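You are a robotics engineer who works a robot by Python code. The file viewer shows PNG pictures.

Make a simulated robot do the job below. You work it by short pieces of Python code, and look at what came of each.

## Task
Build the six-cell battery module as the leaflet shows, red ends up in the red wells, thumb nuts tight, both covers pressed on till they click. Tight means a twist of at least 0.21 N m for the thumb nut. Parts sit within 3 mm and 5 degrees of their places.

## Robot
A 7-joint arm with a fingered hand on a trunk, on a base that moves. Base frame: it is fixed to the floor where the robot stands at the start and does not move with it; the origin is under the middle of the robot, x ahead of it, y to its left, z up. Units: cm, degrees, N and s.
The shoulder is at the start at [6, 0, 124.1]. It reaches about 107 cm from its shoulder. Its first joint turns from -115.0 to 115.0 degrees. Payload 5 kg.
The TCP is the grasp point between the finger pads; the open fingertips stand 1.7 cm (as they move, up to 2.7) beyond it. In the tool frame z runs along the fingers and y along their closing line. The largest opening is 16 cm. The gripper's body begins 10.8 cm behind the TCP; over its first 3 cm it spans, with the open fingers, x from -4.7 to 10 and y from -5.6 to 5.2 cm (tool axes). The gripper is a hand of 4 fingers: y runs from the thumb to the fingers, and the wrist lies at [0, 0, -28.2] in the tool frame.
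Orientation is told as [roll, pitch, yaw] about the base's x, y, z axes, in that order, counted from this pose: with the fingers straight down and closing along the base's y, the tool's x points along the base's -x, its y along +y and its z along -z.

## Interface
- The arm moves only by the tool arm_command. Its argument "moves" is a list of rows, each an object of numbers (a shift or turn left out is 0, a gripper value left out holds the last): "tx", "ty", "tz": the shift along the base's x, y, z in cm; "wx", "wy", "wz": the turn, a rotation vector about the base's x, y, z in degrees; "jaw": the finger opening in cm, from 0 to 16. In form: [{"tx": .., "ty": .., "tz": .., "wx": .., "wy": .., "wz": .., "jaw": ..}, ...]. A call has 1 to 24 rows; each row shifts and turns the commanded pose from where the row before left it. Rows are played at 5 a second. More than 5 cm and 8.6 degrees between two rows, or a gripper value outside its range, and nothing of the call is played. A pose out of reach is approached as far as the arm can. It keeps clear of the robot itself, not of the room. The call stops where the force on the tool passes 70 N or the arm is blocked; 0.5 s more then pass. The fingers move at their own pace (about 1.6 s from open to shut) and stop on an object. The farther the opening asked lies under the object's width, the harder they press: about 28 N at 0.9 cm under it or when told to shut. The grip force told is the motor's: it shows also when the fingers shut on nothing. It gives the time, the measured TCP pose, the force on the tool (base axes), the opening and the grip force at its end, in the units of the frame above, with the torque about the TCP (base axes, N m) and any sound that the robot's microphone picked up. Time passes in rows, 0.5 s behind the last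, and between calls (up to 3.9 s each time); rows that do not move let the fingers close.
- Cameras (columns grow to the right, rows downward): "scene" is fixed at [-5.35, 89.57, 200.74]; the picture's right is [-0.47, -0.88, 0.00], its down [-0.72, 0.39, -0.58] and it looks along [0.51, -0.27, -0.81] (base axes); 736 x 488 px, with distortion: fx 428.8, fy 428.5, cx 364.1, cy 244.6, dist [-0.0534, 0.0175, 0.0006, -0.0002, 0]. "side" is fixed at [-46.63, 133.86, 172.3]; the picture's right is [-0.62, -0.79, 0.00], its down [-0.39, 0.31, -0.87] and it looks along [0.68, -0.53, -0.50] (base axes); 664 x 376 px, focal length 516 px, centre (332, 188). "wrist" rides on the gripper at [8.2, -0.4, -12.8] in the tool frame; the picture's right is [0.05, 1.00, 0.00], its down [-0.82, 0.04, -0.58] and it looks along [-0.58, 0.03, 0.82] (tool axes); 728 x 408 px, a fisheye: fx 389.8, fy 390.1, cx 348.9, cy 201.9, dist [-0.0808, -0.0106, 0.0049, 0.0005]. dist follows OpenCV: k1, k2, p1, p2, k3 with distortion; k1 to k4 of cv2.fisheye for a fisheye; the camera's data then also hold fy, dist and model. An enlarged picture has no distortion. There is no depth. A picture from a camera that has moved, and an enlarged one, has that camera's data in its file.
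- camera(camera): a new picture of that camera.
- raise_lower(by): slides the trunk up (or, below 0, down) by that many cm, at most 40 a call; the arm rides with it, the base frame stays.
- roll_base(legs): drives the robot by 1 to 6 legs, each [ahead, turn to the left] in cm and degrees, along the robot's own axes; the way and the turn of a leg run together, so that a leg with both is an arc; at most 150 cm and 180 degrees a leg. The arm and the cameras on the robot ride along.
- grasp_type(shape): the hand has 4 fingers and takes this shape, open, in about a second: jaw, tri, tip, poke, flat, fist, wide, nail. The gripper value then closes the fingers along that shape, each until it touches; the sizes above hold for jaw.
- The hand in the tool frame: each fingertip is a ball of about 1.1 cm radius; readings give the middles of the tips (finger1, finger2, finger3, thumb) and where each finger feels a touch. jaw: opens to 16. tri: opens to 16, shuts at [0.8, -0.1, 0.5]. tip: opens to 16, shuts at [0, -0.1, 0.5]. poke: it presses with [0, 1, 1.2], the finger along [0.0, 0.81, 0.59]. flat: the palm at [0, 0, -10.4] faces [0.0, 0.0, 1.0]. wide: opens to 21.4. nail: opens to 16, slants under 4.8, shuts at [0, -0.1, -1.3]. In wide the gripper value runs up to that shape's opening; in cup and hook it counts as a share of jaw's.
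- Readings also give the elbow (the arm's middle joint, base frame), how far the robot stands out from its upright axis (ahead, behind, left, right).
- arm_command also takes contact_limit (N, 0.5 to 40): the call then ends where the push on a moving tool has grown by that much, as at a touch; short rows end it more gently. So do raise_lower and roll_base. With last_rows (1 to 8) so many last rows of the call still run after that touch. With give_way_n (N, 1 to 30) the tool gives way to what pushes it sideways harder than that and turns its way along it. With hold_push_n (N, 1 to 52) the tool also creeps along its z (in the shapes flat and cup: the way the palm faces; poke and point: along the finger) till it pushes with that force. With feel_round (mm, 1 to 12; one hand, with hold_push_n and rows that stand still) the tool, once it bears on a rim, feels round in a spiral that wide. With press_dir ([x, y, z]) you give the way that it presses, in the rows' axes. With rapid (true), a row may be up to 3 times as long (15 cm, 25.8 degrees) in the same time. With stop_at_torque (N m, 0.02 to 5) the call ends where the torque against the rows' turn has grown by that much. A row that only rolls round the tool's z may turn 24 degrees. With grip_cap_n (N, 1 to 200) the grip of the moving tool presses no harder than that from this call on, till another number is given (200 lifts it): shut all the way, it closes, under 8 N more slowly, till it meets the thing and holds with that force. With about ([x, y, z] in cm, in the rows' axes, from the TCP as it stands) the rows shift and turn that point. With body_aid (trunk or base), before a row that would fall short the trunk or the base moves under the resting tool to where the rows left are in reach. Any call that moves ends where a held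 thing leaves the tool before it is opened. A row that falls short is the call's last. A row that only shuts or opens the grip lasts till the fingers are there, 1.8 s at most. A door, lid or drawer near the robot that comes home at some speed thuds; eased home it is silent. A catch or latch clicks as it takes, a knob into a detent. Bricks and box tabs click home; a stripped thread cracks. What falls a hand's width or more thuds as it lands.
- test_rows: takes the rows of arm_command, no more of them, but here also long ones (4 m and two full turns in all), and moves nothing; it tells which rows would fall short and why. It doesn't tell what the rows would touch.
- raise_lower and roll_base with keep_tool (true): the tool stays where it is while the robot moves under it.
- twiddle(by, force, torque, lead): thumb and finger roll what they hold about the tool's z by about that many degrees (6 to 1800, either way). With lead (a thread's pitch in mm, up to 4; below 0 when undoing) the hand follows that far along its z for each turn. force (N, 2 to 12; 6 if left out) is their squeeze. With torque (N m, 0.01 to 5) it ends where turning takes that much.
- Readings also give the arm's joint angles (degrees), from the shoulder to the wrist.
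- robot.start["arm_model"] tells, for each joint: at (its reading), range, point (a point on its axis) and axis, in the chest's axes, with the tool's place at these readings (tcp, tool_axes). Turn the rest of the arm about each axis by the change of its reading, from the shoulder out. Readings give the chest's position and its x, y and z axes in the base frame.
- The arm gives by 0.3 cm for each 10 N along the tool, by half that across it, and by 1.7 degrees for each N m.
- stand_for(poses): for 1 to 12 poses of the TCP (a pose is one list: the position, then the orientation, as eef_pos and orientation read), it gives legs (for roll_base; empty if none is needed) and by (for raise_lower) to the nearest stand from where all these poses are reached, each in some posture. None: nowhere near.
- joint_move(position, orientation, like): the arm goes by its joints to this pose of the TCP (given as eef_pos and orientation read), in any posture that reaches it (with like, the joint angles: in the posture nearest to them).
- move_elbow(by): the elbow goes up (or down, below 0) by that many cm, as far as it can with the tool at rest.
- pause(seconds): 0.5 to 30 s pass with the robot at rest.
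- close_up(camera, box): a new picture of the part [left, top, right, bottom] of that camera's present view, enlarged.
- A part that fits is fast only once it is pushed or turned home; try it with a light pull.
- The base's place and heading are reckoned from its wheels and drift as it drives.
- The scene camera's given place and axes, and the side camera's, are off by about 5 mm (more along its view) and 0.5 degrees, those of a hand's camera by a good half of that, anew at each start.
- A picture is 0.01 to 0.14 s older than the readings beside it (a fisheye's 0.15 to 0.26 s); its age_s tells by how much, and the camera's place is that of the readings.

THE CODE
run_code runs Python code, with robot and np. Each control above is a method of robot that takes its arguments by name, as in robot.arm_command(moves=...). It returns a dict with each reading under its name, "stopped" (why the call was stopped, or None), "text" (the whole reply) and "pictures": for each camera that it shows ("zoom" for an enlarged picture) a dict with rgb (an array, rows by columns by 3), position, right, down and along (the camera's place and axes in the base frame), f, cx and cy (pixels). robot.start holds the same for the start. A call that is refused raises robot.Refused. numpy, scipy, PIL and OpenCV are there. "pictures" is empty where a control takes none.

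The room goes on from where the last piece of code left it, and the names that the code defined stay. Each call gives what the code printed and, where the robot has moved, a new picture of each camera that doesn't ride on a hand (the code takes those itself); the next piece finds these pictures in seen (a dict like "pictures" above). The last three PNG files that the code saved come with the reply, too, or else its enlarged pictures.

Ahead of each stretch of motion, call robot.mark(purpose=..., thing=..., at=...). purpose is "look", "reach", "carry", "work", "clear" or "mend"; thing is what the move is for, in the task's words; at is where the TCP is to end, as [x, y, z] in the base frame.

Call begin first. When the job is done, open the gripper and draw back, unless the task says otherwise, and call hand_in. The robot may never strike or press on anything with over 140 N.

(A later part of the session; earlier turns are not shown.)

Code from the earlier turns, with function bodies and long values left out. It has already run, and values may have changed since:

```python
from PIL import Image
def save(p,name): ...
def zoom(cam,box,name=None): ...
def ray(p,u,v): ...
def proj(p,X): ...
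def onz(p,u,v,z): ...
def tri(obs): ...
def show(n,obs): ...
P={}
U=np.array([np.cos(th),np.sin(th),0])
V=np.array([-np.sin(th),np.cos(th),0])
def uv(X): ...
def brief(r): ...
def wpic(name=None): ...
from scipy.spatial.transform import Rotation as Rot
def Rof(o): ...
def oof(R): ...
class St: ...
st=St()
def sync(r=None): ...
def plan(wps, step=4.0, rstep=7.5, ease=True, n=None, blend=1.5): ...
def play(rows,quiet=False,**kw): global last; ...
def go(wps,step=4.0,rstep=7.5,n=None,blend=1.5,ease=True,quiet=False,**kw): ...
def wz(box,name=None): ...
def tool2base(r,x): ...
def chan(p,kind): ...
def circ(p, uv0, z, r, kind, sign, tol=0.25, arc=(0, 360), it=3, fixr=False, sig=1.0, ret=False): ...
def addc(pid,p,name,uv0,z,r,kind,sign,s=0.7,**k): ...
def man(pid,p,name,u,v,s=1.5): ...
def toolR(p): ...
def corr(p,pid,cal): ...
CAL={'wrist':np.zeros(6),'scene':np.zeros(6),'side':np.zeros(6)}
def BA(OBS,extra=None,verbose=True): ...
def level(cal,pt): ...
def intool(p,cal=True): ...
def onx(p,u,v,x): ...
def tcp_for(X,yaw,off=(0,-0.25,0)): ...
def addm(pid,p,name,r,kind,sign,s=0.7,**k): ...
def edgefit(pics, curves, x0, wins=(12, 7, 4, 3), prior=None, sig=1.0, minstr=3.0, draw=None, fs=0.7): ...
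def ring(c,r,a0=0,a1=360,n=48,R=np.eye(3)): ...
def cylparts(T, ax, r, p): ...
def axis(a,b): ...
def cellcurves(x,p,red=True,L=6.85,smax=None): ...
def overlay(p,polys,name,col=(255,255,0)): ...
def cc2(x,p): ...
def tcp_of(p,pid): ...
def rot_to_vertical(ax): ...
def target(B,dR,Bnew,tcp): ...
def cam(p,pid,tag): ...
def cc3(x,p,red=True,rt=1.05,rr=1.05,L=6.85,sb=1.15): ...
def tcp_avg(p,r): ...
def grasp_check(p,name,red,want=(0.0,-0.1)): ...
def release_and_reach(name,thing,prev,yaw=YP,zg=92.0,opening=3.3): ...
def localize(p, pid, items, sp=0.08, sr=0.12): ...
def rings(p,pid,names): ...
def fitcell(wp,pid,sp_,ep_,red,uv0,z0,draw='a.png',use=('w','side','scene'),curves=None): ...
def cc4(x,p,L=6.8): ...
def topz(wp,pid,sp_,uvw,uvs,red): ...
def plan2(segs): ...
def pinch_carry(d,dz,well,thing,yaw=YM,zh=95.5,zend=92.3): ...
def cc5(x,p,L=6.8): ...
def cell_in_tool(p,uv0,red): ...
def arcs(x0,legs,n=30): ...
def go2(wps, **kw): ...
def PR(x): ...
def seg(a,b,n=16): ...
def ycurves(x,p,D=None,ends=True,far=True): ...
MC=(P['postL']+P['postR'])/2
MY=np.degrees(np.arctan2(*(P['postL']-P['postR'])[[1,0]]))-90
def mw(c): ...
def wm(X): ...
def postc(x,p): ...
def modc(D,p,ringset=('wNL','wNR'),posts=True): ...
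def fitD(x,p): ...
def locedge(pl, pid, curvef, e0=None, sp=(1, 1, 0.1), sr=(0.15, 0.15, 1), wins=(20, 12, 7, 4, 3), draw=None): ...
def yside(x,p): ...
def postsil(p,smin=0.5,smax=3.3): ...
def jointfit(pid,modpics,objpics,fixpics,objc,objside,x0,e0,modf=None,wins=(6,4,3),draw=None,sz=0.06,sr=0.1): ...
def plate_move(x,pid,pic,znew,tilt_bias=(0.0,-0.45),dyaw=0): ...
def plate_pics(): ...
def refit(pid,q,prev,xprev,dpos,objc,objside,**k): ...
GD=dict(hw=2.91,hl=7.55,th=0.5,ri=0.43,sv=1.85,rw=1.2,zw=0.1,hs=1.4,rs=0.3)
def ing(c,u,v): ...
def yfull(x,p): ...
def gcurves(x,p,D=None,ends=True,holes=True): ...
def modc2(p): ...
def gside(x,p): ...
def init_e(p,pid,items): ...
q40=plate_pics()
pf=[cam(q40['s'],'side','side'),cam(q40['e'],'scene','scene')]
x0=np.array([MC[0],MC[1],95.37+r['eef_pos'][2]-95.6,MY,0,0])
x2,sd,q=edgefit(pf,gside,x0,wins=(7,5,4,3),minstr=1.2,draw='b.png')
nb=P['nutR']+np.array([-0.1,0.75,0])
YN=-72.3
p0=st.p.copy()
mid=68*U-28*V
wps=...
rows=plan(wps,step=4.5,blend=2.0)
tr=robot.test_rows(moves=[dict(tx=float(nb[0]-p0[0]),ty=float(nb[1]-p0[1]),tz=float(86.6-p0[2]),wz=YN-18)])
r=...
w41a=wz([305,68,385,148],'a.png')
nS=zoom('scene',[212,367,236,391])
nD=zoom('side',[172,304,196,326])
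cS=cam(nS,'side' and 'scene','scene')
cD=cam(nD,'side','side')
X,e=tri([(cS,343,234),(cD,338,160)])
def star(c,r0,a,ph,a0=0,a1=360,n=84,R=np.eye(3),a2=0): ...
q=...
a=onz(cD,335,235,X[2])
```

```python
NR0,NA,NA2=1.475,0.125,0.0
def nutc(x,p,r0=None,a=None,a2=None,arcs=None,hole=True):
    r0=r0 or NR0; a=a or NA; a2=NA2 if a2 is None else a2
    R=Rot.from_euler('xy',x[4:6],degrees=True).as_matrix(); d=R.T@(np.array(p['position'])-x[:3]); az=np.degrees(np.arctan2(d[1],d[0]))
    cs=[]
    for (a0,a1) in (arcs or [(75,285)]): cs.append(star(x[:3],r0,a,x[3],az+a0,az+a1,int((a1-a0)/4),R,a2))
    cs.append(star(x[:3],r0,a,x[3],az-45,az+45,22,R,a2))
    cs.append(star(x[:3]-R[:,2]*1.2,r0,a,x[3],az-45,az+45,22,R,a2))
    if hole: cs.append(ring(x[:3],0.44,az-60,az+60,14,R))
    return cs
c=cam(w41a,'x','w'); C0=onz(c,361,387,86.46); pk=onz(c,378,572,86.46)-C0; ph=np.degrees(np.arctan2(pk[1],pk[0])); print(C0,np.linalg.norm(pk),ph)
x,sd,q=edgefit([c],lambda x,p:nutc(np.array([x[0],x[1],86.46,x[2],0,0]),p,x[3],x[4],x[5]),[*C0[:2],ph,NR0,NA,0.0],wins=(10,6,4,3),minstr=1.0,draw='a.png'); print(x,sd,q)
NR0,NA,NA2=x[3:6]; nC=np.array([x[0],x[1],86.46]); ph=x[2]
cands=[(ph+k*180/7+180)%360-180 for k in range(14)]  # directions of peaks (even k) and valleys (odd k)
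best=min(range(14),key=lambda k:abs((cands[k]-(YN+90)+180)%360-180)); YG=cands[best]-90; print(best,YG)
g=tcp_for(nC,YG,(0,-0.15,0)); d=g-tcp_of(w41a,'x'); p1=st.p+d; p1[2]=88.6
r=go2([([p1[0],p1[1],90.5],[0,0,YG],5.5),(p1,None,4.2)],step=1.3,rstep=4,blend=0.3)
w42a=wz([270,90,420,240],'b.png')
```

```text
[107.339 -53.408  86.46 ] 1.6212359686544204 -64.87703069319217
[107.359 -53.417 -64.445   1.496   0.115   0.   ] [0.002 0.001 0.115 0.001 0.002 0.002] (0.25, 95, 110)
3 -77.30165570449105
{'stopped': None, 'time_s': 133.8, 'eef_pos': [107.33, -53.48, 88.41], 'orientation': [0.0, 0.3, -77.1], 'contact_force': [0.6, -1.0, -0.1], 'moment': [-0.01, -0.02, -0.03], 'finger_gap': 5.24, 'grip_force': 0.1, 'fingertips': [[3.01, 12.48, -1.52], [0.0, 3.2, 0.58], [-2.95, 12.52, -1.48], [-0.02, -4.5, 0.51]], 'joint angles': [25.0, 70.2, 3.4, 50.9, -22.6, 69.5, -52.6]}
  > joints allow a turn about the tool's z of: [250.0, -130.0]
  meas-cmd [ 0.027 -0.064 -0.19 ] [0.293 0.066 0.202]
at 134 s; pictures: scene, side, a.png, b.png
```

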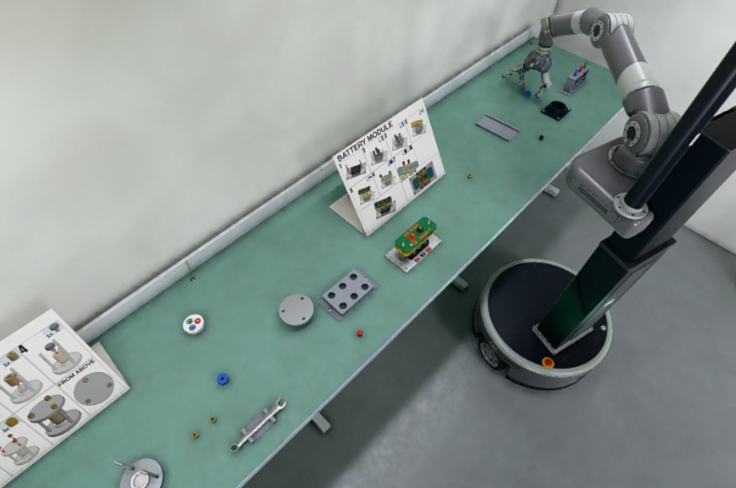

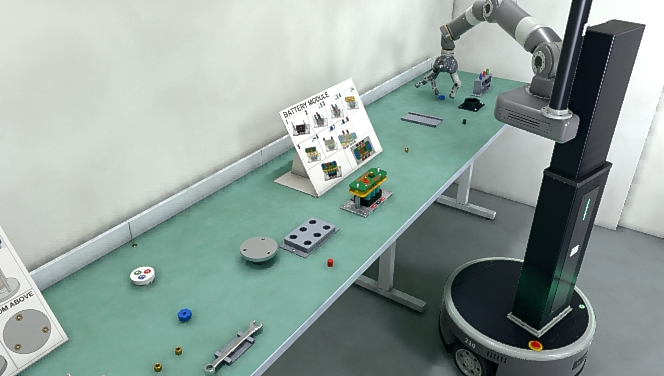

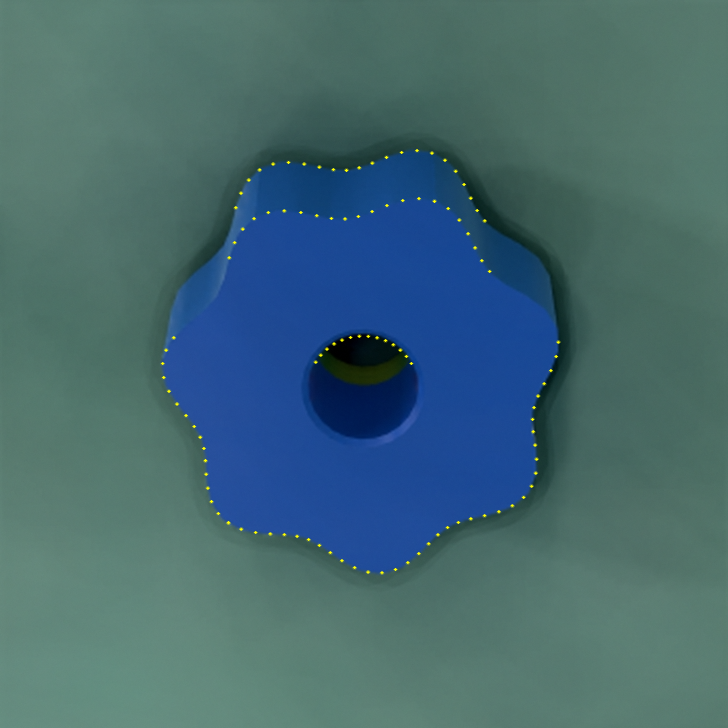

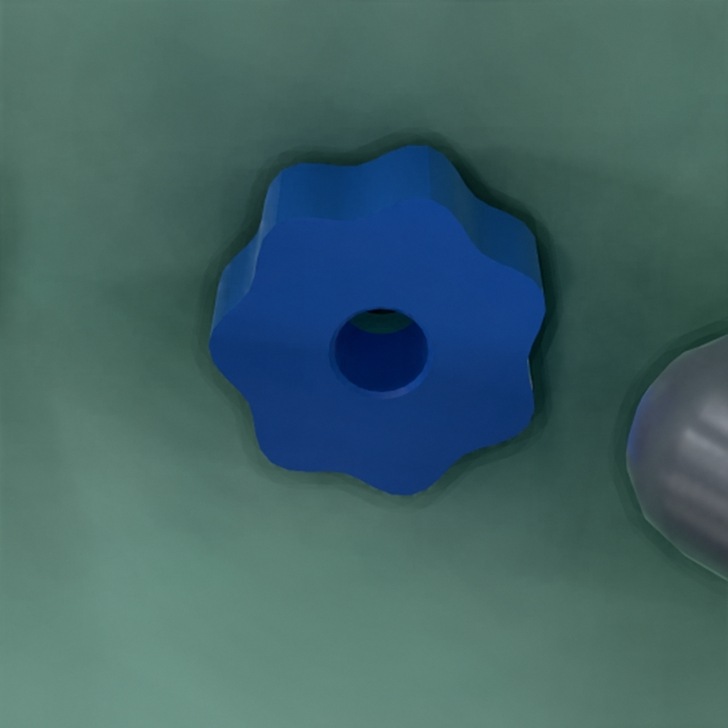

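```python
c=cam(w42a,'x','w'); C0=onz(c,379,353,86.46)
x,sd,q=edgefit([c],lambda x,p:nutc(np.array([*x,0,0]),p),[*C0,ph],wins=(10,6,4,3),minstr=1.0); print(x,sd,q)
t=toolR(w42a).T@(x[:3]-tcp_of(w42a,'x')); print(t)
d=toolR(w42a)@np.array([t[0],t[1]+0.1,0]); print(d)
rows=[dict(tx=float(d[0]),ty=float(d[1]),tz=-0.5),dict(tz=-0.5),dict(tz=-0.4)]+[dict(tz=-0.15)]*5
r=play(rows,contact_limit=2.5)
w43a=wz([270,110,420,260],'a.png'); zoom('side',[432,86,452,106],'b.png')
c=cam(w43a,'x','w')
x,sd,q=edgefit([c],lambda x,p:nutc(np.array([*x,0,0]),p,arcs=[(125,235)]),x,wins=(16,10,6,4,3),minstr=1.0,draw='c.png'); print(x,sd,q)
t=toolR(w43a).T@(x[:3]-tcp_of(w43a,'x')); print(t)
```

```text
[107.215 -53.352  86.331 -64.435] [0.002 0.007 0.013 0.138] (0.23, 90, 110)
[ 0.077 -0.087  1.952]
[-0.005  0.078  0.001]
{'stopped': "stopped in row 6: the force on the tool changed by as much as was asked; the commanded pose now lies on the row's line, as far along as the tool got", 'time_s': 135.8, 'eef_pos': [107.36, -53.42, 86.86], 'orientation': [0.0, 0.3, -77.1], 'contact_force': [-0.8, -0.1, 0.5], 'moment': [0.03, 0.0, 0.02], 'finger_gap': 4.34, 'grip_force': 0.0, 'fingertips': [[2.99, 12.49, -1.52], [-0.01, 3.12, 0.59], [-2.96, 11.88, -1.01], [-0.01, -3.39, 0.38]], 'joint angles': [24.9, 71.8, 3.5, 50.1, -22.4, 68.4, -52.1]}
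  > touch: [-, [-0.4, 2.96, 1.8], -, -]
  > joints allow a turn about the tool's z of: [250.0, -130.0]
  > stopped in row 6: the force on the tool changed by as much as was asked; the commanded pose now lies on the row's line, as far along as the tool got
  meas-cmd [ 0.062 -0.082  0.41 ] [0.293 0.066 0.202]
[107.267 -53.408  86.443 -64.44 ] [0.003 0.008 0.013 0.167] (0.29, 70, 85)
[ 0.029 -0.161  0.313]
at 136 s; pictures: scene, side, a.png, b.png, c.png
```

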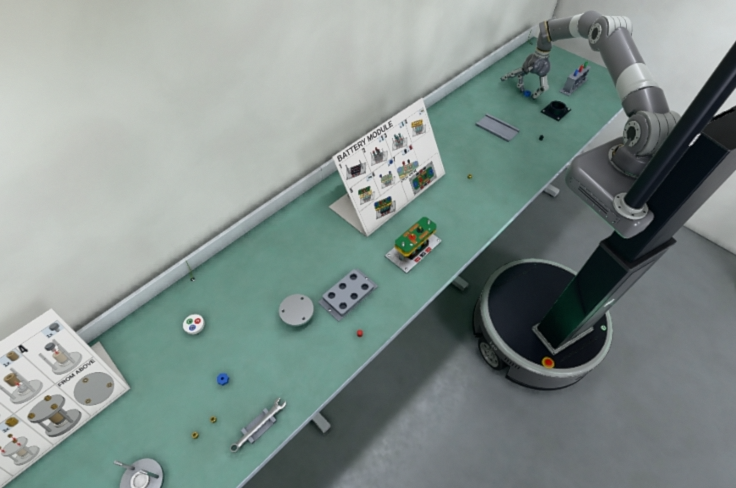

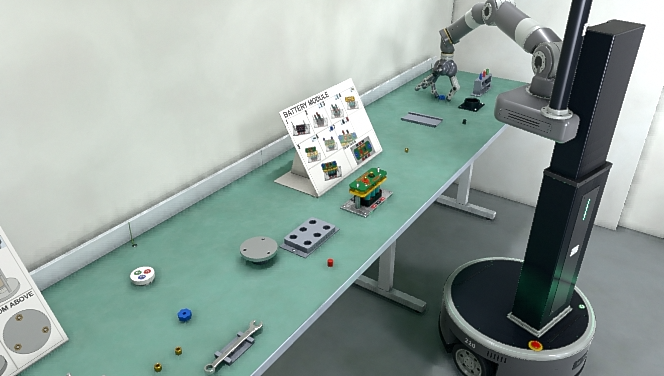

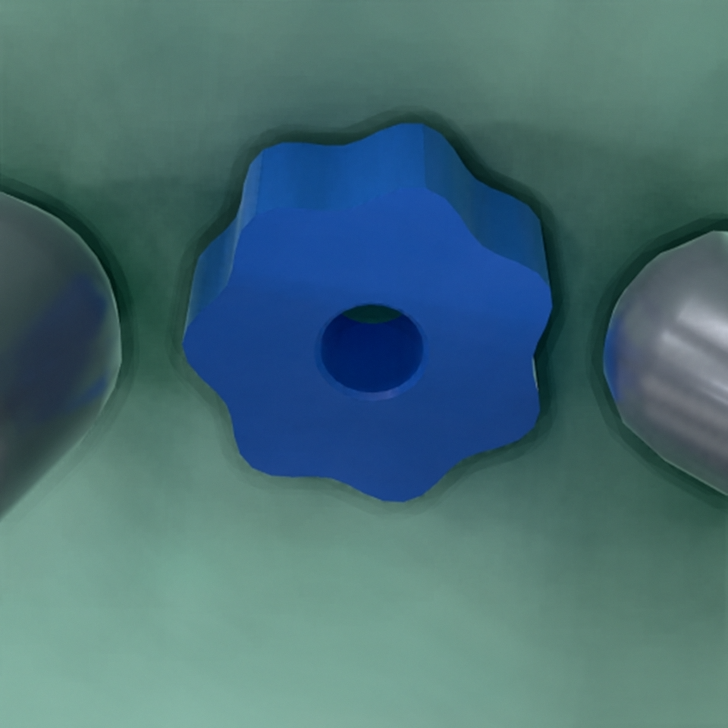

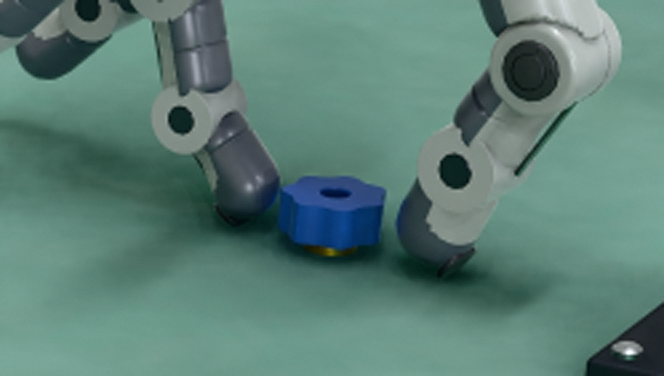

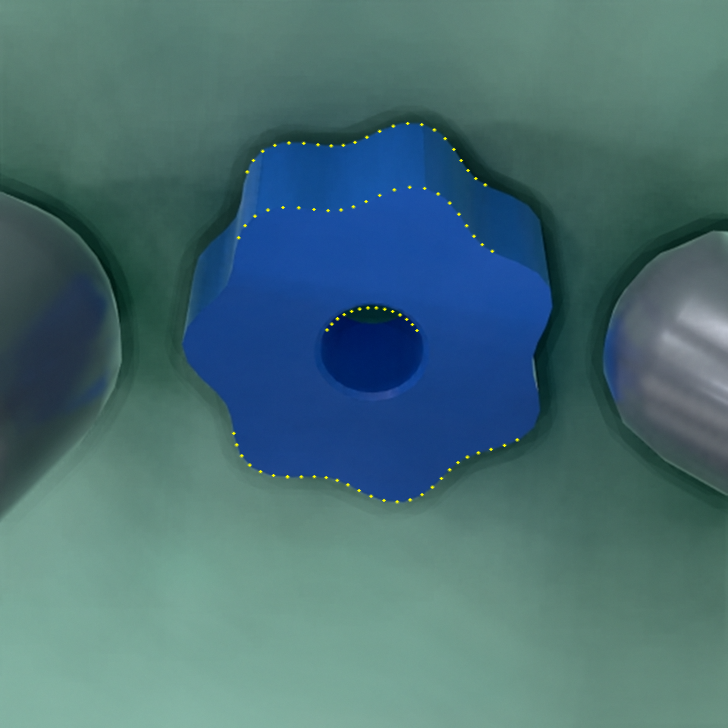

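```python
r=play([dict(jaw=1.5)],grip_cap_n=10)
w44a=wz([270,110,420,260]); zoom('side',[432,86,452,106],'b.png')
c=cam(w44a,'x','w')
x6,sd,q=edgefit([c],lambda x,p:nutc(x,p,arcs=[(125,235)]),[*x,0,0],wins=(16,10,6,4,3),minstr=1.0,draw='a.png'); print(x6,sd,q)
t=toolR(w44a).T@(x6[:3]-tcp_of(w44a,'x')); print(t)
```

```text
{'stopped': None, 'time_s': 137.1, 'eef_pos': [107.21, -53.36, 86.86], 'orientation': [0.0, 0.3, -77.1], 'contact_force': [-0.1, 1.0, -0.3], 'moment': [0.0, -0.01, 0.01], 'finger_gap': 2.96, 'grip_force': 5.0, 'fingertips': [[3.04, 10.81, -0.26], [0.02, 2.32, 0.6], [-3.0, 10.79, -0.11], [-0.02, -2.63, 0.32]], 'joint angles': [24.9, 71.7, 3.4, 50.3, -22.4, 68.3, -52.1]}
  > mean force: [0.31, -0.1, 0.67]
  > touch: [-, [0.22, 1.52, 0.55], -, [0.15, -1.66, 0.28]]
  > joints allow a turn about the tool's z of: [250.0, -130.0]
  meas-cmd [-0.15  0.06  0.  ] [0. 0. 0.]
[107.141 -53.354  86.52  -64.134   0.137  -0.973] [0.003 0.008 0.015 0.152 0.177 0.222] (0.25, 68, 85)
[ 0.06  -0.227  0.226]
at 137 s; pictures: scene, side, b.png, a.png
```

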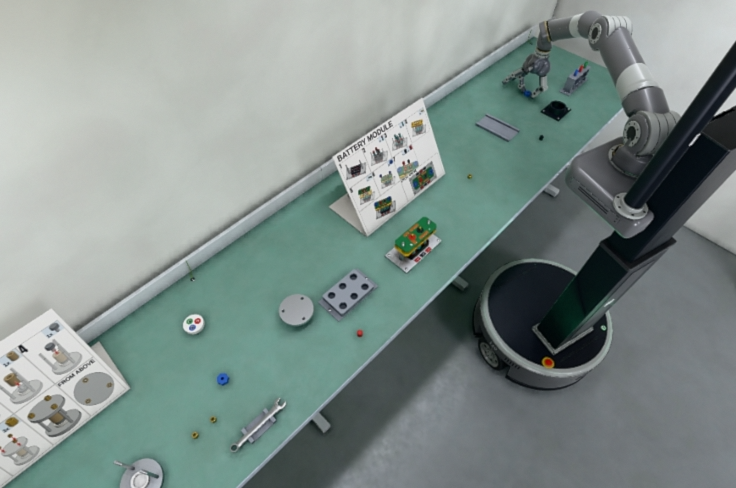

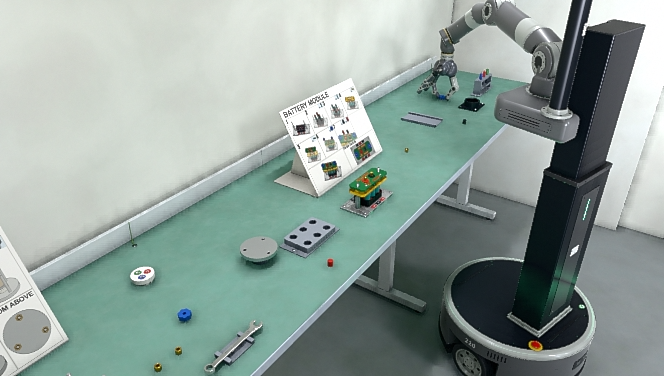

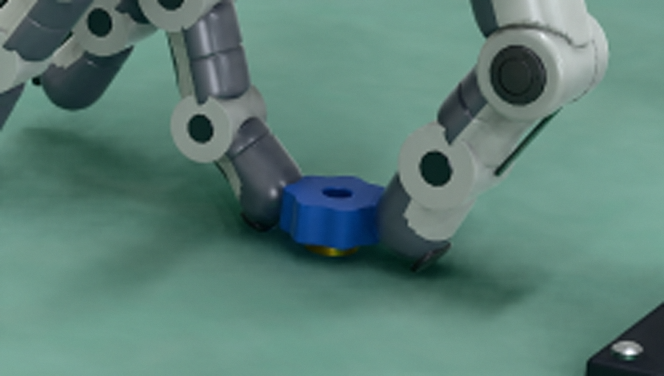

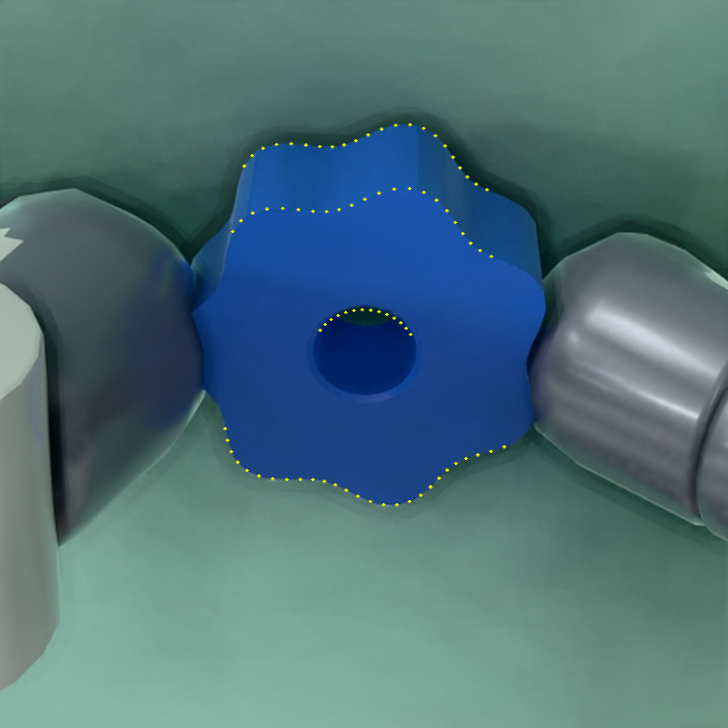

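```python
pRb=P['postR']-np.array([0.72,-0.03,0])
robot.mark(purpose='carry',thing='right thumb nut',at=[pRb[0],pRb[1],95.8])
r=play([dict(tz=0.4),dict(tz=0.8),dict(tz=0.8),dict(tz=0.3)])
w45a=wz([270,110,420,260]); zoom('side',[432,84,452,104],'b.png')
c=cam(w45a,'x','w'); x0=x6.copy(); x0[:3]=tcp_of(w45a,'x')+toolR(w45a)@t
x6,sd,q=edgefit([c],lambda x,p:nutc(x,p,arcs=[(125,235)]),x0,wins=(16,10,6,4,3),minstr=1.0,draw='a.png'); print(x6,sd,q)
t=toolR(w45a).T@(x6[:3]-tcp_of(w45a,'x')); print(t)
```

```text
{'stopped': None, 'time_s': 138.4, 'eef_pos': [107.29, -53.37, 89.28], 'orientation': [0.0, 0.2, -77.1], 'contact_force': [0.6, 0.4, -0.2], 'moment': [0.02, 0.01, 0.0], 'finger_gap': 2.99, 'grip_force': 4.6, 'fingertips': [[2.94, 10.12, 0.13], [0.02, 2.32, 0.6], [-3.01, 10.19, 0.01], [-0.05, -2.74, 0.21]], 'joint angles': [24.9, 69.3, 3.3, 51.5, -22.6, 69.7, -52.6]}
  > touch: [-, [0.21, 1.45, 0.61], -, [0.29, -1.61, 0.31]]
  > joints allow a turn about the tool's z of: [250.0, -130.0]
  meas-cmd [-0.07  0.05  0.12] [-0.097 -0.022 -0.   ]
[107.155 -53.435  88.895 -64.182  -0.159   0.573] [0.003 0.008 0.015 0.153 0.155 0.22 ] (0.25, 71, 85)
[ 0.055 -0.229  0.273]
at 138 s; pictures: scene, side, b.png, a.png
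```

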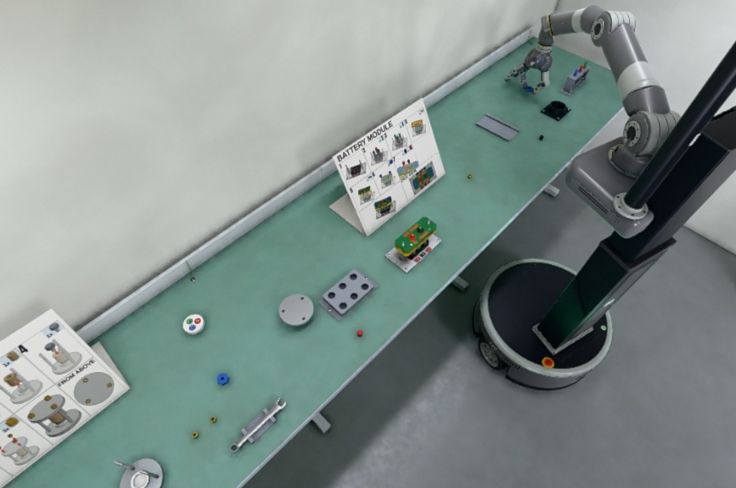

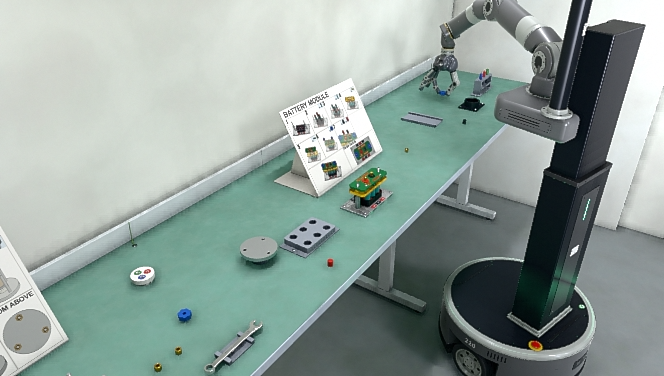

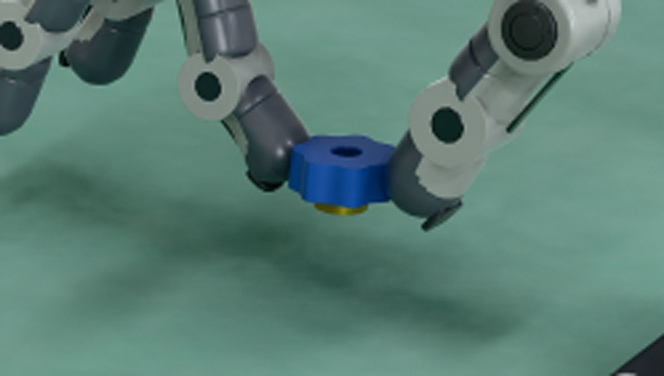

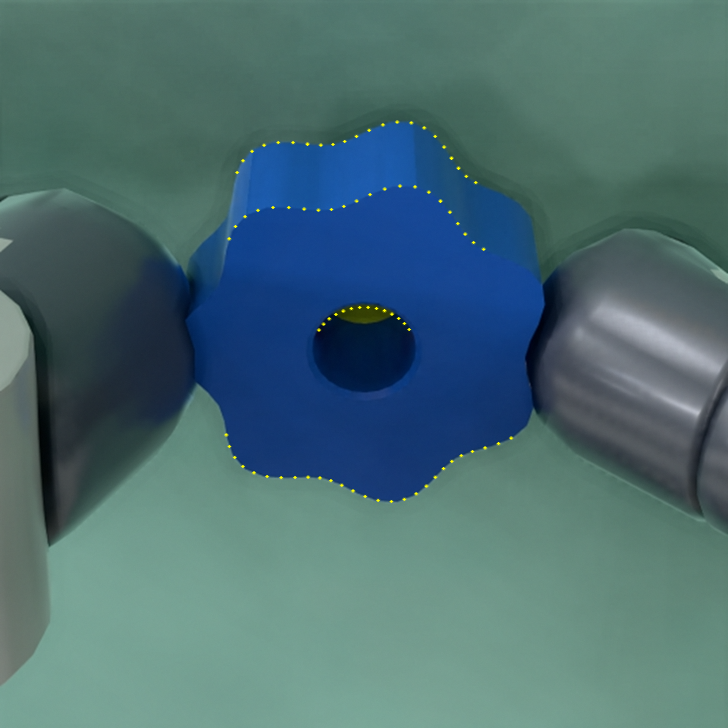

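```python
s46=zoom('side',[347,160,391,196]); e46=zoom('scene',[392,212,440,262])
pf=[cam(s46,'side','side'),cam(e46,'scene','scene')]
x2,sd,q=edgefit(pf,lambda x,p:gcurves(x,p,holes=False),[MC[0],MC[1],93.32,MY,0,0],wins=(6,4,3),minstr=1.2,draw='c.png'); print(x2,wm(x2[:3]),x2[3]-MY,sd,q); GX=x2
nt=t.copy(); Y0=-32
g=tcp_for(pRb,Y0,(nt[0],nt[1],0))
p0=st.p.copy(); mid=70*U-28*V
wps=[([p0[0]-2,p0[1]+2,94],None),([mid[0],mid[1],99],[0,0,-55]),([g[0],g[1],99.5],[0,0,Y0]),([g[0],g[1],97.0],None)]
r=go2(wps,step=4.5,blend=2.0)
w47=wpic('a.png'); s47=zoom('side',[366,156,390,180],'b.png'); e47=zoom('scene',[414,208,442,236])
```

```text
[58.693 36.568 93.328 17.45   0.071  0.769] [-0.01   0.019 93.328] -0.21711062683408855 [0.011 0.01  0.011 0.107 0.133 0.094] (0.49, 311, 411)
{'stopped': None, 'time_s': 143.8, 'eef_pos': [60.09, 30.8, 98.38], 'orientation': [0.1, 0.0, -32.3], 'contact_force': [0.0, -0.6, -0.4], 'moment': [-0.01, -0.04, 0.02], 'finger_gap': 2.71, 'grip_force': 4.2, 'fingertips': [[2.95, 9.66, 0.43], [0.02, 2.32, 0.6], [-3.0, 9.69, 0.4], [-0.05, -2.61, 0.4]], 'joint angles': [-55.3, 43.5, 18.8, 90.5, -32.3, 56.9, 9.1]}
  > touch: [-, [0.17, 1.54, 0.59], -, [0.19, -1.71, 0.39]]
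  > joints allow a turn about the tool's z of: [210.0, -200.0]
  meas-cmd [ 0.029  0.023 -0.055] [ 0.085 -0.053 -0.3  ]
{'stopped': None, 'time_s': 144.6, 'eef_pos': [59.97, 30.95, 96.98], 'orientation': [0.2, 0.0, -32.4], 'contact_force': [0.1, -0.7, -0.3], 'moment': [0.01, -0.02, 0.02], 'finger_gap': 2.72, 'grip_force': 4.3, 'fingertips': [[2.98, 10.12, 0.08], [0.02, 2.32, 0.6], [-2.98, 10.2, 0.11], [-0.05, -2.61, 0.4]], 'joint angles': [-55.5, 44.8, 18.5, 90.5, -32.3, 55.3, 9.9]}
  > touch: [-, [0.21, 1.5, 0.58], -, [0.09, -1.6, 0.43]]
  > joints allow a turn about the tool's z of: [210.0, -200.0]
  meas-cmd [-0.075  0.134 -0.02 ] [ 0.169 -0.107 -0.4  ]
at 145 s; pictures: scene, side, c.png, a.png, b.png
```

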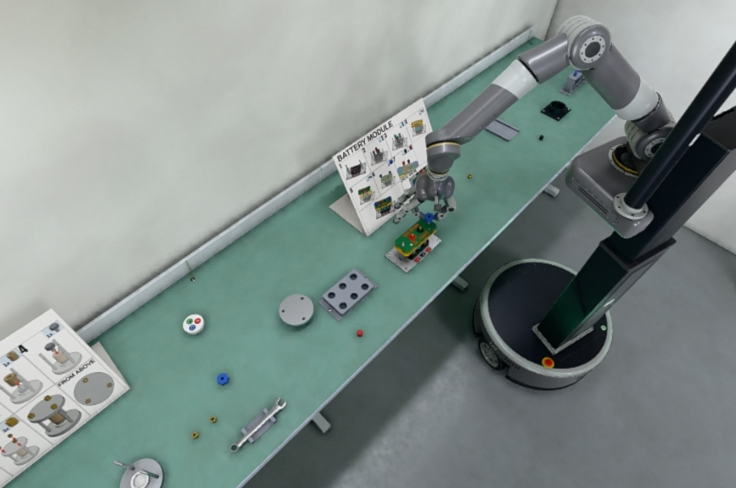

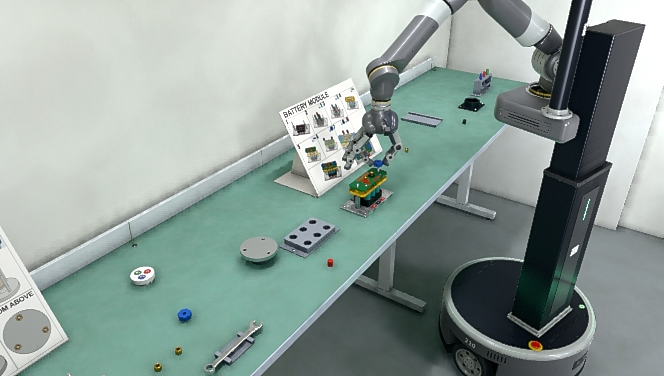

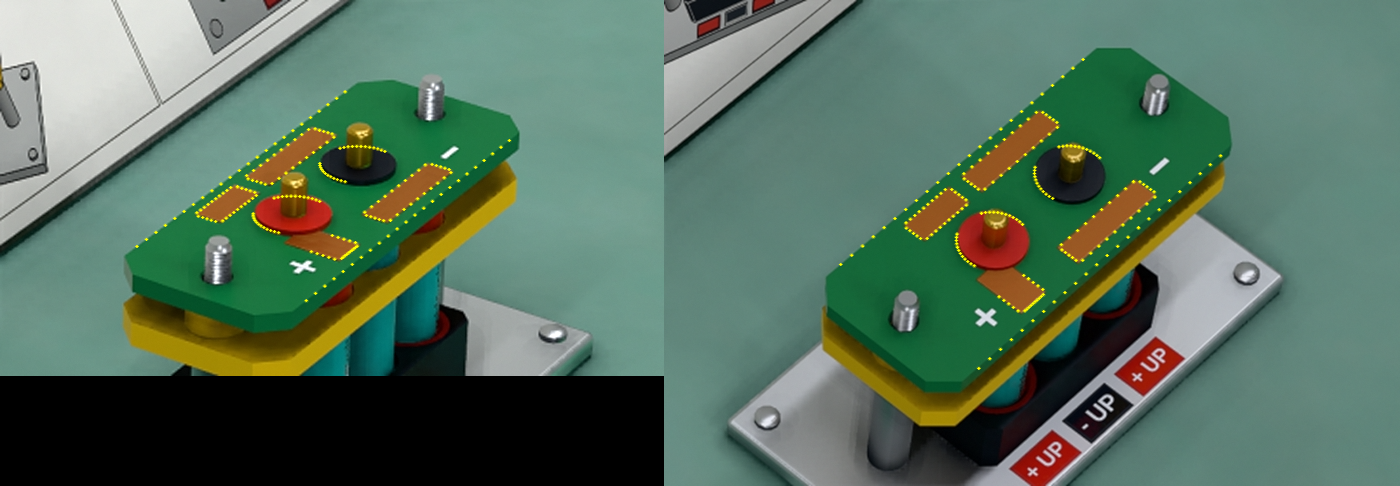

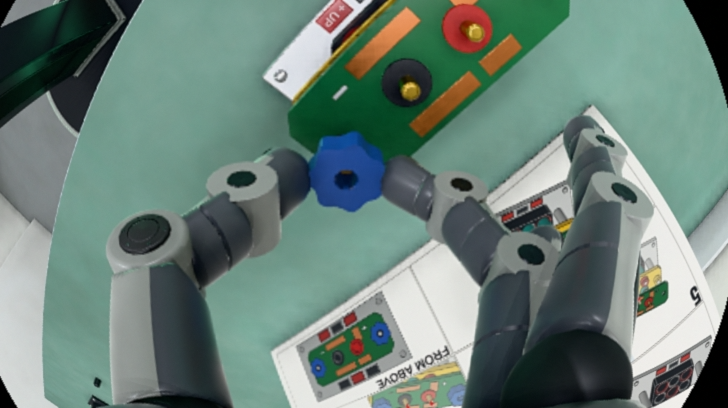

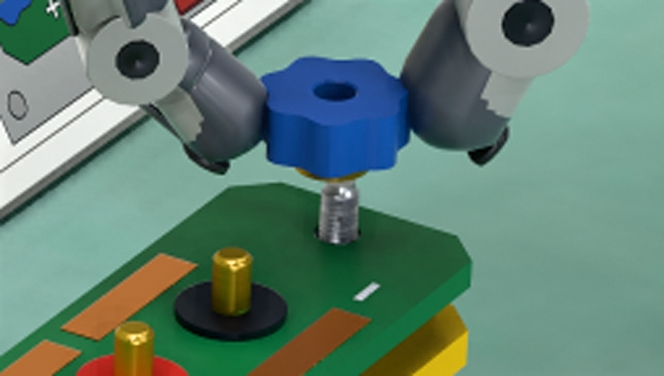

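```python
w47a=wz([255,0,530,170]); w47b=wz([270,110,420,260])
def boardc(p):
    R=PR(GX2); D=GD; z=0.02; cs=[]
    for a0,a1,b0,b1 in[(-2.5,-1.606,-3.31,0.6),(1.645,2.552,-3.32,0.6),(1.64,2.55,1.217,3.434)]:
        cs+=[seg([a0,b0+.15,z],[a0,b1-.15,z],10),seg([a0+.15,b0,z],[a1-.15,b0,z],5),seg([a0+.15,b1,z],[a1-.15,b1,z],5),seg([a1,b0+.15,z],[a1,b1-.15,z],10)]
    cs+=[seg([D['hw'],-4,0],[D['hw'],5,0],20),seg([-D['hw'],-6,0],[-D['hw'],3,0],20)]
    return [c@R.T+GX2[:3] for c in cs]
GX2=np.array([GX[0],GX[1],93.33,GX[3]+0.1,0,0.3])
P['cu1']=np.array([-2.5,-3.31,0])@PR(GX2).T+GX2[:3]; P['cu2']=np.array([2.552,-3.32,0])@PR(GX2).T+GX2[:3]; P['cu3']=np.array([2.552,0.6,0])@PR(GX2).T+GX2[:3]
CAL['w47']=np.array([0.72,-0.03,0,0,0,-0.4]); c=cam(w47a,'w47','w'); overlay(c,boardc(c),'a.png')
e=locedge([w47a],'w47',boardc,e0=CAL['w47'].copy(),wins=(12,8,5,4,3),sp=(1,1,.06),sr=(.1,.1,1),draw='a.png')
c=cam(w47b,'w47','w'); x0=np.array([*(tcp_of(w47b,'w47')+toolR(w47b)@nt),x6[3]+(-32.4+77.1)+e[5],0,0])
xw,sd,q=edgefit([c],lambda x,p:nutc(x,p,arcs=[(125,235)]),x0,wins=(16,10,6,4,3),minstr=1.0); print('wrist',xw,sd,q,xw[:3]-P['postR'])
pf=[cam(s47,'side','side'),cam(e47,'scene','scene')]
def nutall(x,p): return nutc(x,p,arcs=[(125,235)])
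xf,sd,q=edgefit(pf,nutall,xw,wins=(8,6,4,3),minstr=1.0); print('fixed',xf,sd,q,xf[:3]-P['postR'])
xa,sd,q=edgefit([c]+pf,nutall,xw,wins=(8,6,4,3),minstr=1.0,draw='b.png'); print('all',xa,sd,q,xa[:3]-P['postR'])
im=Image.open('b.png'); im.resize((im.width*3//4,im.height*3//4)).save('b.png')
overlay(pf[0],[ring(P['postR'],0.3,n=16),ring([*P['postR'][:2],93.33],0.44,n=16)],'c.png')
```

```text
w47 [ 0.719 -0.099  0.246 -0.008  0.01  -0.362] [0.011 0.006 0.021 0.053 0.056 0.07 ] (0.36, 110, 134)
wrist [ 60.594  30.903  96.722 -19.466  -0.35    0.105] [0.007 0.005 0.015 0.152 0.197 0.176] (0.24, 71, 85) [-0.004  0.282  2.309]
fixed [ 60.521  30.974  96.732 -19.376  -0.241   0.875] [0.009 0.009 0.008 0.392 0.231 0.221] (0.31, 143, 170) [-0.077  0.353  2.319]
all [ 60.615  30.889  96.666 -19.529  -0.265   0.281] [0.003 0.004 0.006 0.2   0.175 0.18 ] (1.24, 120, 255) [0.018 0.268 2.253]
at 145 s; pictures: a.png, b.png, c.png
```

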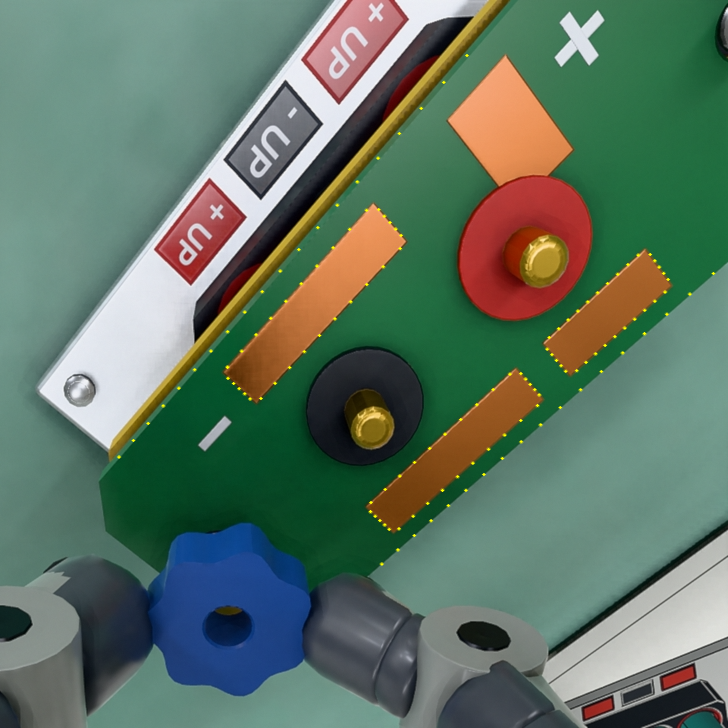

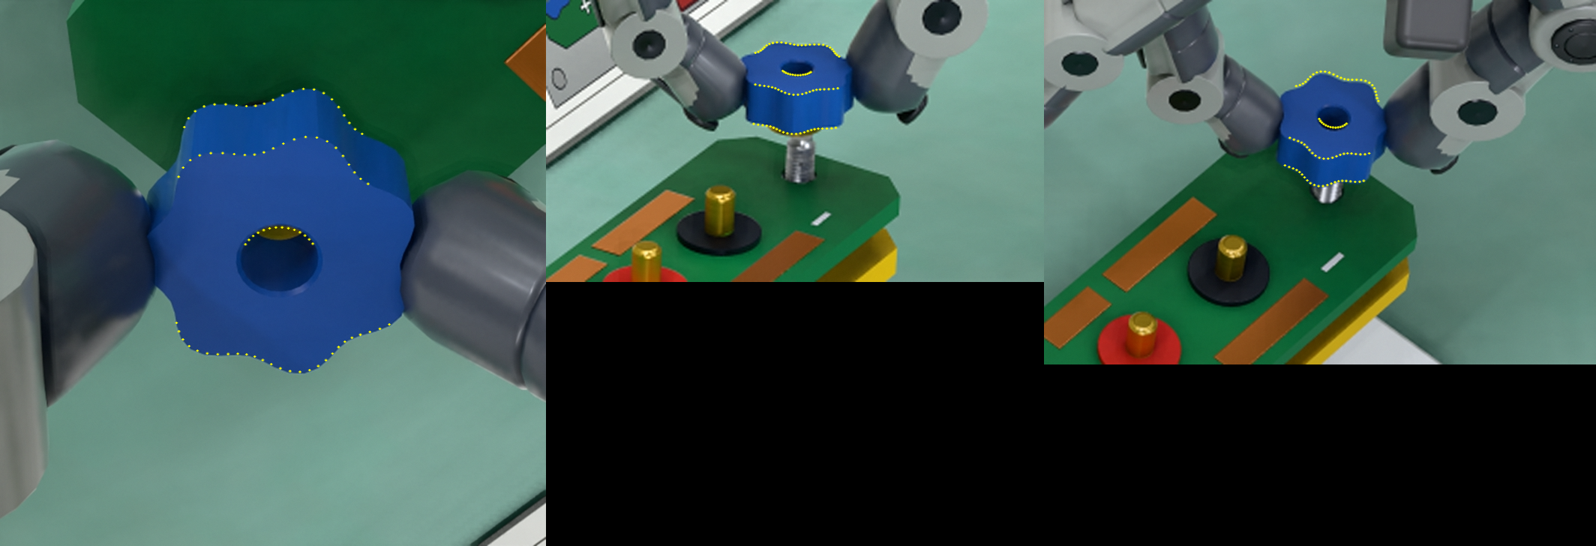

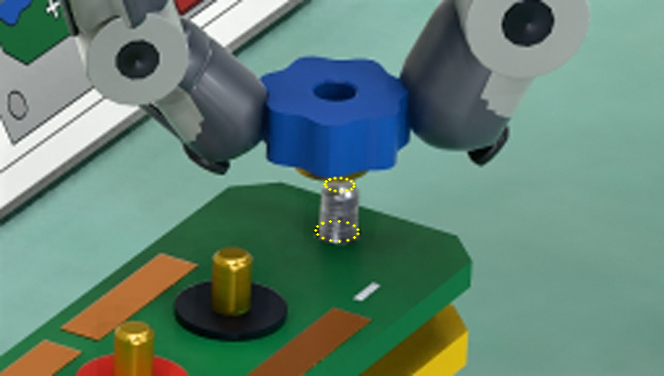

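```python
rows=[dict(tx=0.02,ty=-0.2,tz=-0.15),dict(tx=0.01,ty=-0.11,tz=-0.2),dict(tz=-0.2)]+[dict(tz=-0.12)]*9
r=play(rows,contact_limit=2.5)
def nut_look(pid,prev,x0,box_s=[366,156,390,180],box_e=[414,208,442,236],post='postR'):
    s=zoom('side',box_s,'a.png'); e_=zoom('scene',box_e); wb=wz([270,110,420,260],'c.png')
    pf=[cam(s,'side','side'),cam(e_,'scene','scene')]
    xf,sd,q=edgefit(pf,nutall,x0,wins=(10,8,6,4,3),minstr=1.0,draw='b.png'); print('fixed',xf,sd,q,xf[:3]-P[post])
    return xf
x0=np.array([*P['postR'][:2],96.72+r['eef_pos'][2]-96.98,xa[3],0,0])
xf=nut_look('w48','w47',x0)
```

```text
{'stopped': "stopped in row 7: the force on the tool changed by as much as was asked; the commanded pose now lies on the row's line, as far along as the tool got", 'time_s': 146.5, 'eef_pos': [60.09, 30.47, 96.17], 'orientation': [0.2, -0.4, -32.2], 'contact_force': [-1.1, 0.1, -0.9], 'moment': [-0.01, 0.01, 0.02], 'finger_gap': 2.77, 'grip_force': 6.6, 'fingertips': [[2.97, 9.69, 0.39], [0.02, 2.32, 0.6], [-3.0, 9.59, 0.47], [-0.05, -2.61, 0.4]], 'joint angles': [-55.8, 45.1, 18.0, 91.2, -32.6, 54.2, 10.8]}
  > touch: [-, [0.23, 1.55, 0.59], -, [0.19, -1.62, 0.38]]
  > joints allow a turn about the tool's z of: [210.0, -200.0]
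  > stopped in row 7: the force on the tool changed by as much as was asked; the commanded pose now lies on the row's line, as far along as the tool got
  meas-cmd [ 0.015 -0.036  0.8  ] [-0.043 -0.445 -0.199]
fixed [ 60.571  30.598  95.996 -19.8     1.026   2.215] [0.008 0.009 0.008 0.38  0.223 0.215] (0.26, 146, 170) [-0.027 -0.023  1.583]
at 147 s; pictures: scene, side, a.png, c.png, b.png
```

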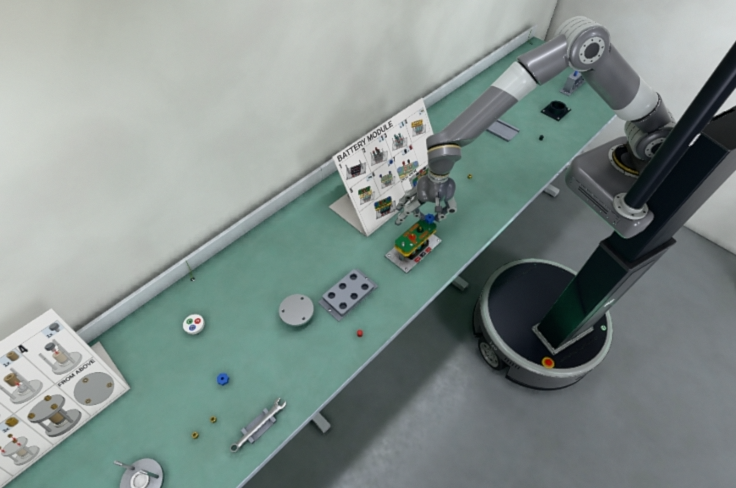

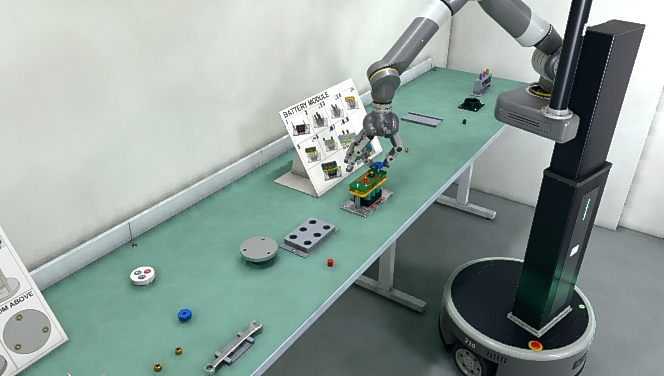

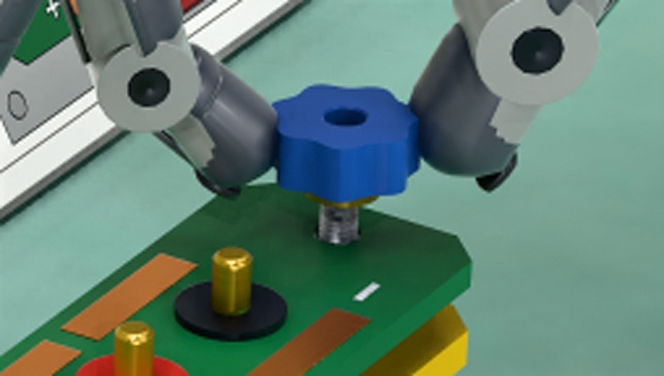

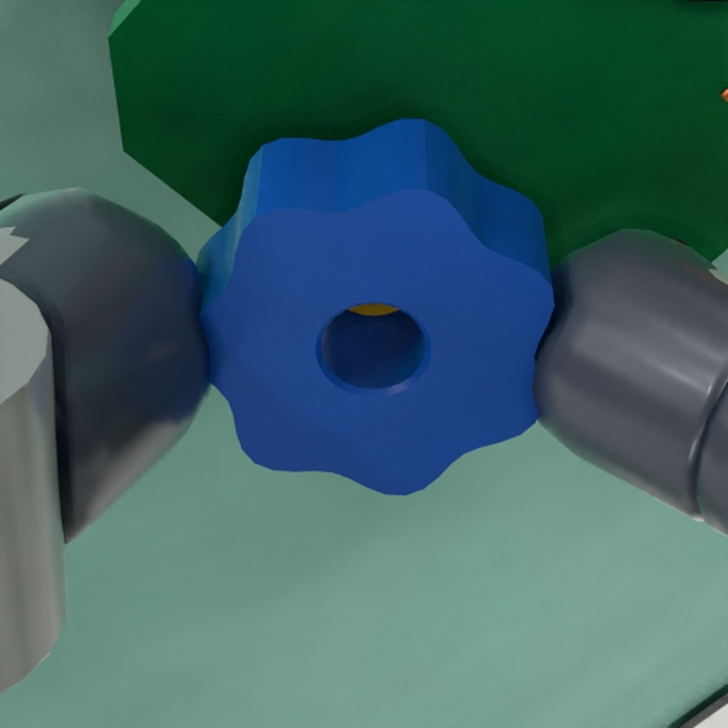

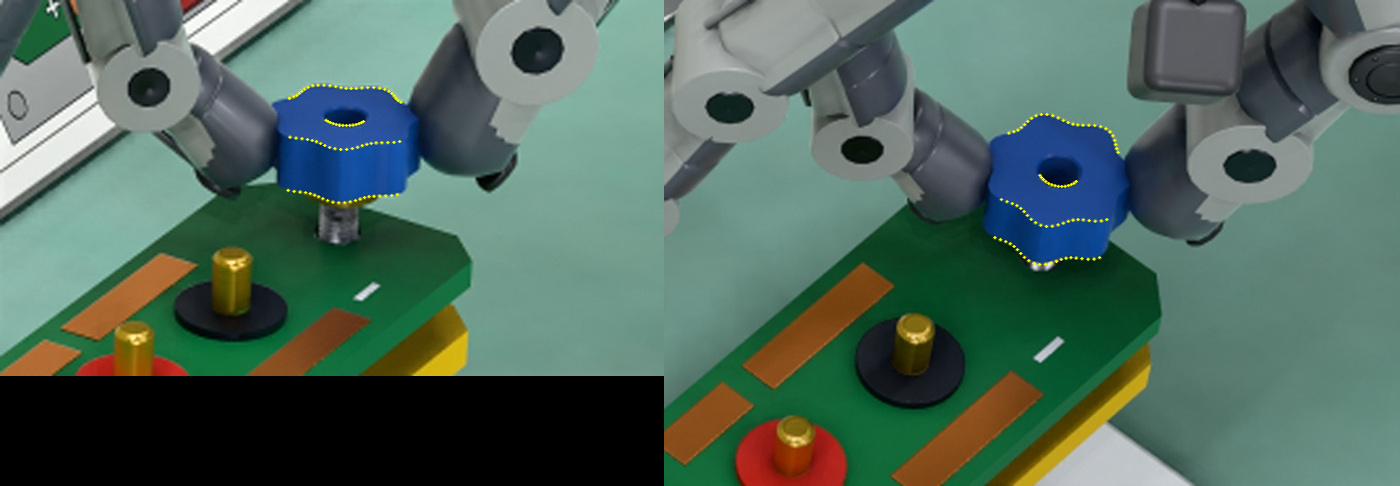

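```python
w48a=wz([255,0,530,170]); w48b=wz([270,110,420,260])
e=locedge([w48a],'w48',boardc,e0=CAL['w47']*[1,1,0.3,0,0,1],wins=(12,8,5,4,3),sp=(1,1,.06),sr=(.1,.1,1))
c=cam(w48b,'w48','w')
xw,sd,q=edgefit([c],nutall,xf,wins=(16,10,6,4,3),minstr=1.0); print('wrist',xw,sd,q,xw[:3]-P['postR']); print(toolR(w48b).T@(xw[:3]-tcp_of(w48b,'w48')))
z=zoom('side',[373,164,383,172],'a.png')
c=cam(z,'side','side'); print(c['f'])
for h in (94.41,94.2,94.0,93.33): print(h,proj(c,[*P['postR'][:2],h]))
overlay(c,[ring(P['postR'],0.3,n=16),ring([*P['postR'][:2],93.33],0.44,n=16),ring(xf[:3]-[0.05,-0.02,1.5],0.8,n=24),ring(xf[:3]-[0.04,-0.02,1.2],0.8,n=24)],'b.png')
```

```text
w48 [ 0.703 -0.099  0.103 -0.005  0.008 -0.428] [0.012 0.006 0.019 0.051 0.054 0.07 ] (0.42, 114, 132)
wrist [ 60.633  30.516  95.955 -19.781   1.01    1.775] [0.008 0.005 0.016 0.165 0.21  0.185] (0.26, 71, 85) [ 0.036 -0.104  1.542]
[ 0.071 -0.151  0.281]
8264.4
94.41 [[339.302 184.237]]
94.2 [[338.805 193.454]]
94.0 [[338.331 202.221]]
93.33 [[336.751 231.516]]
at 147 s; pictures: a.png, b.png
```

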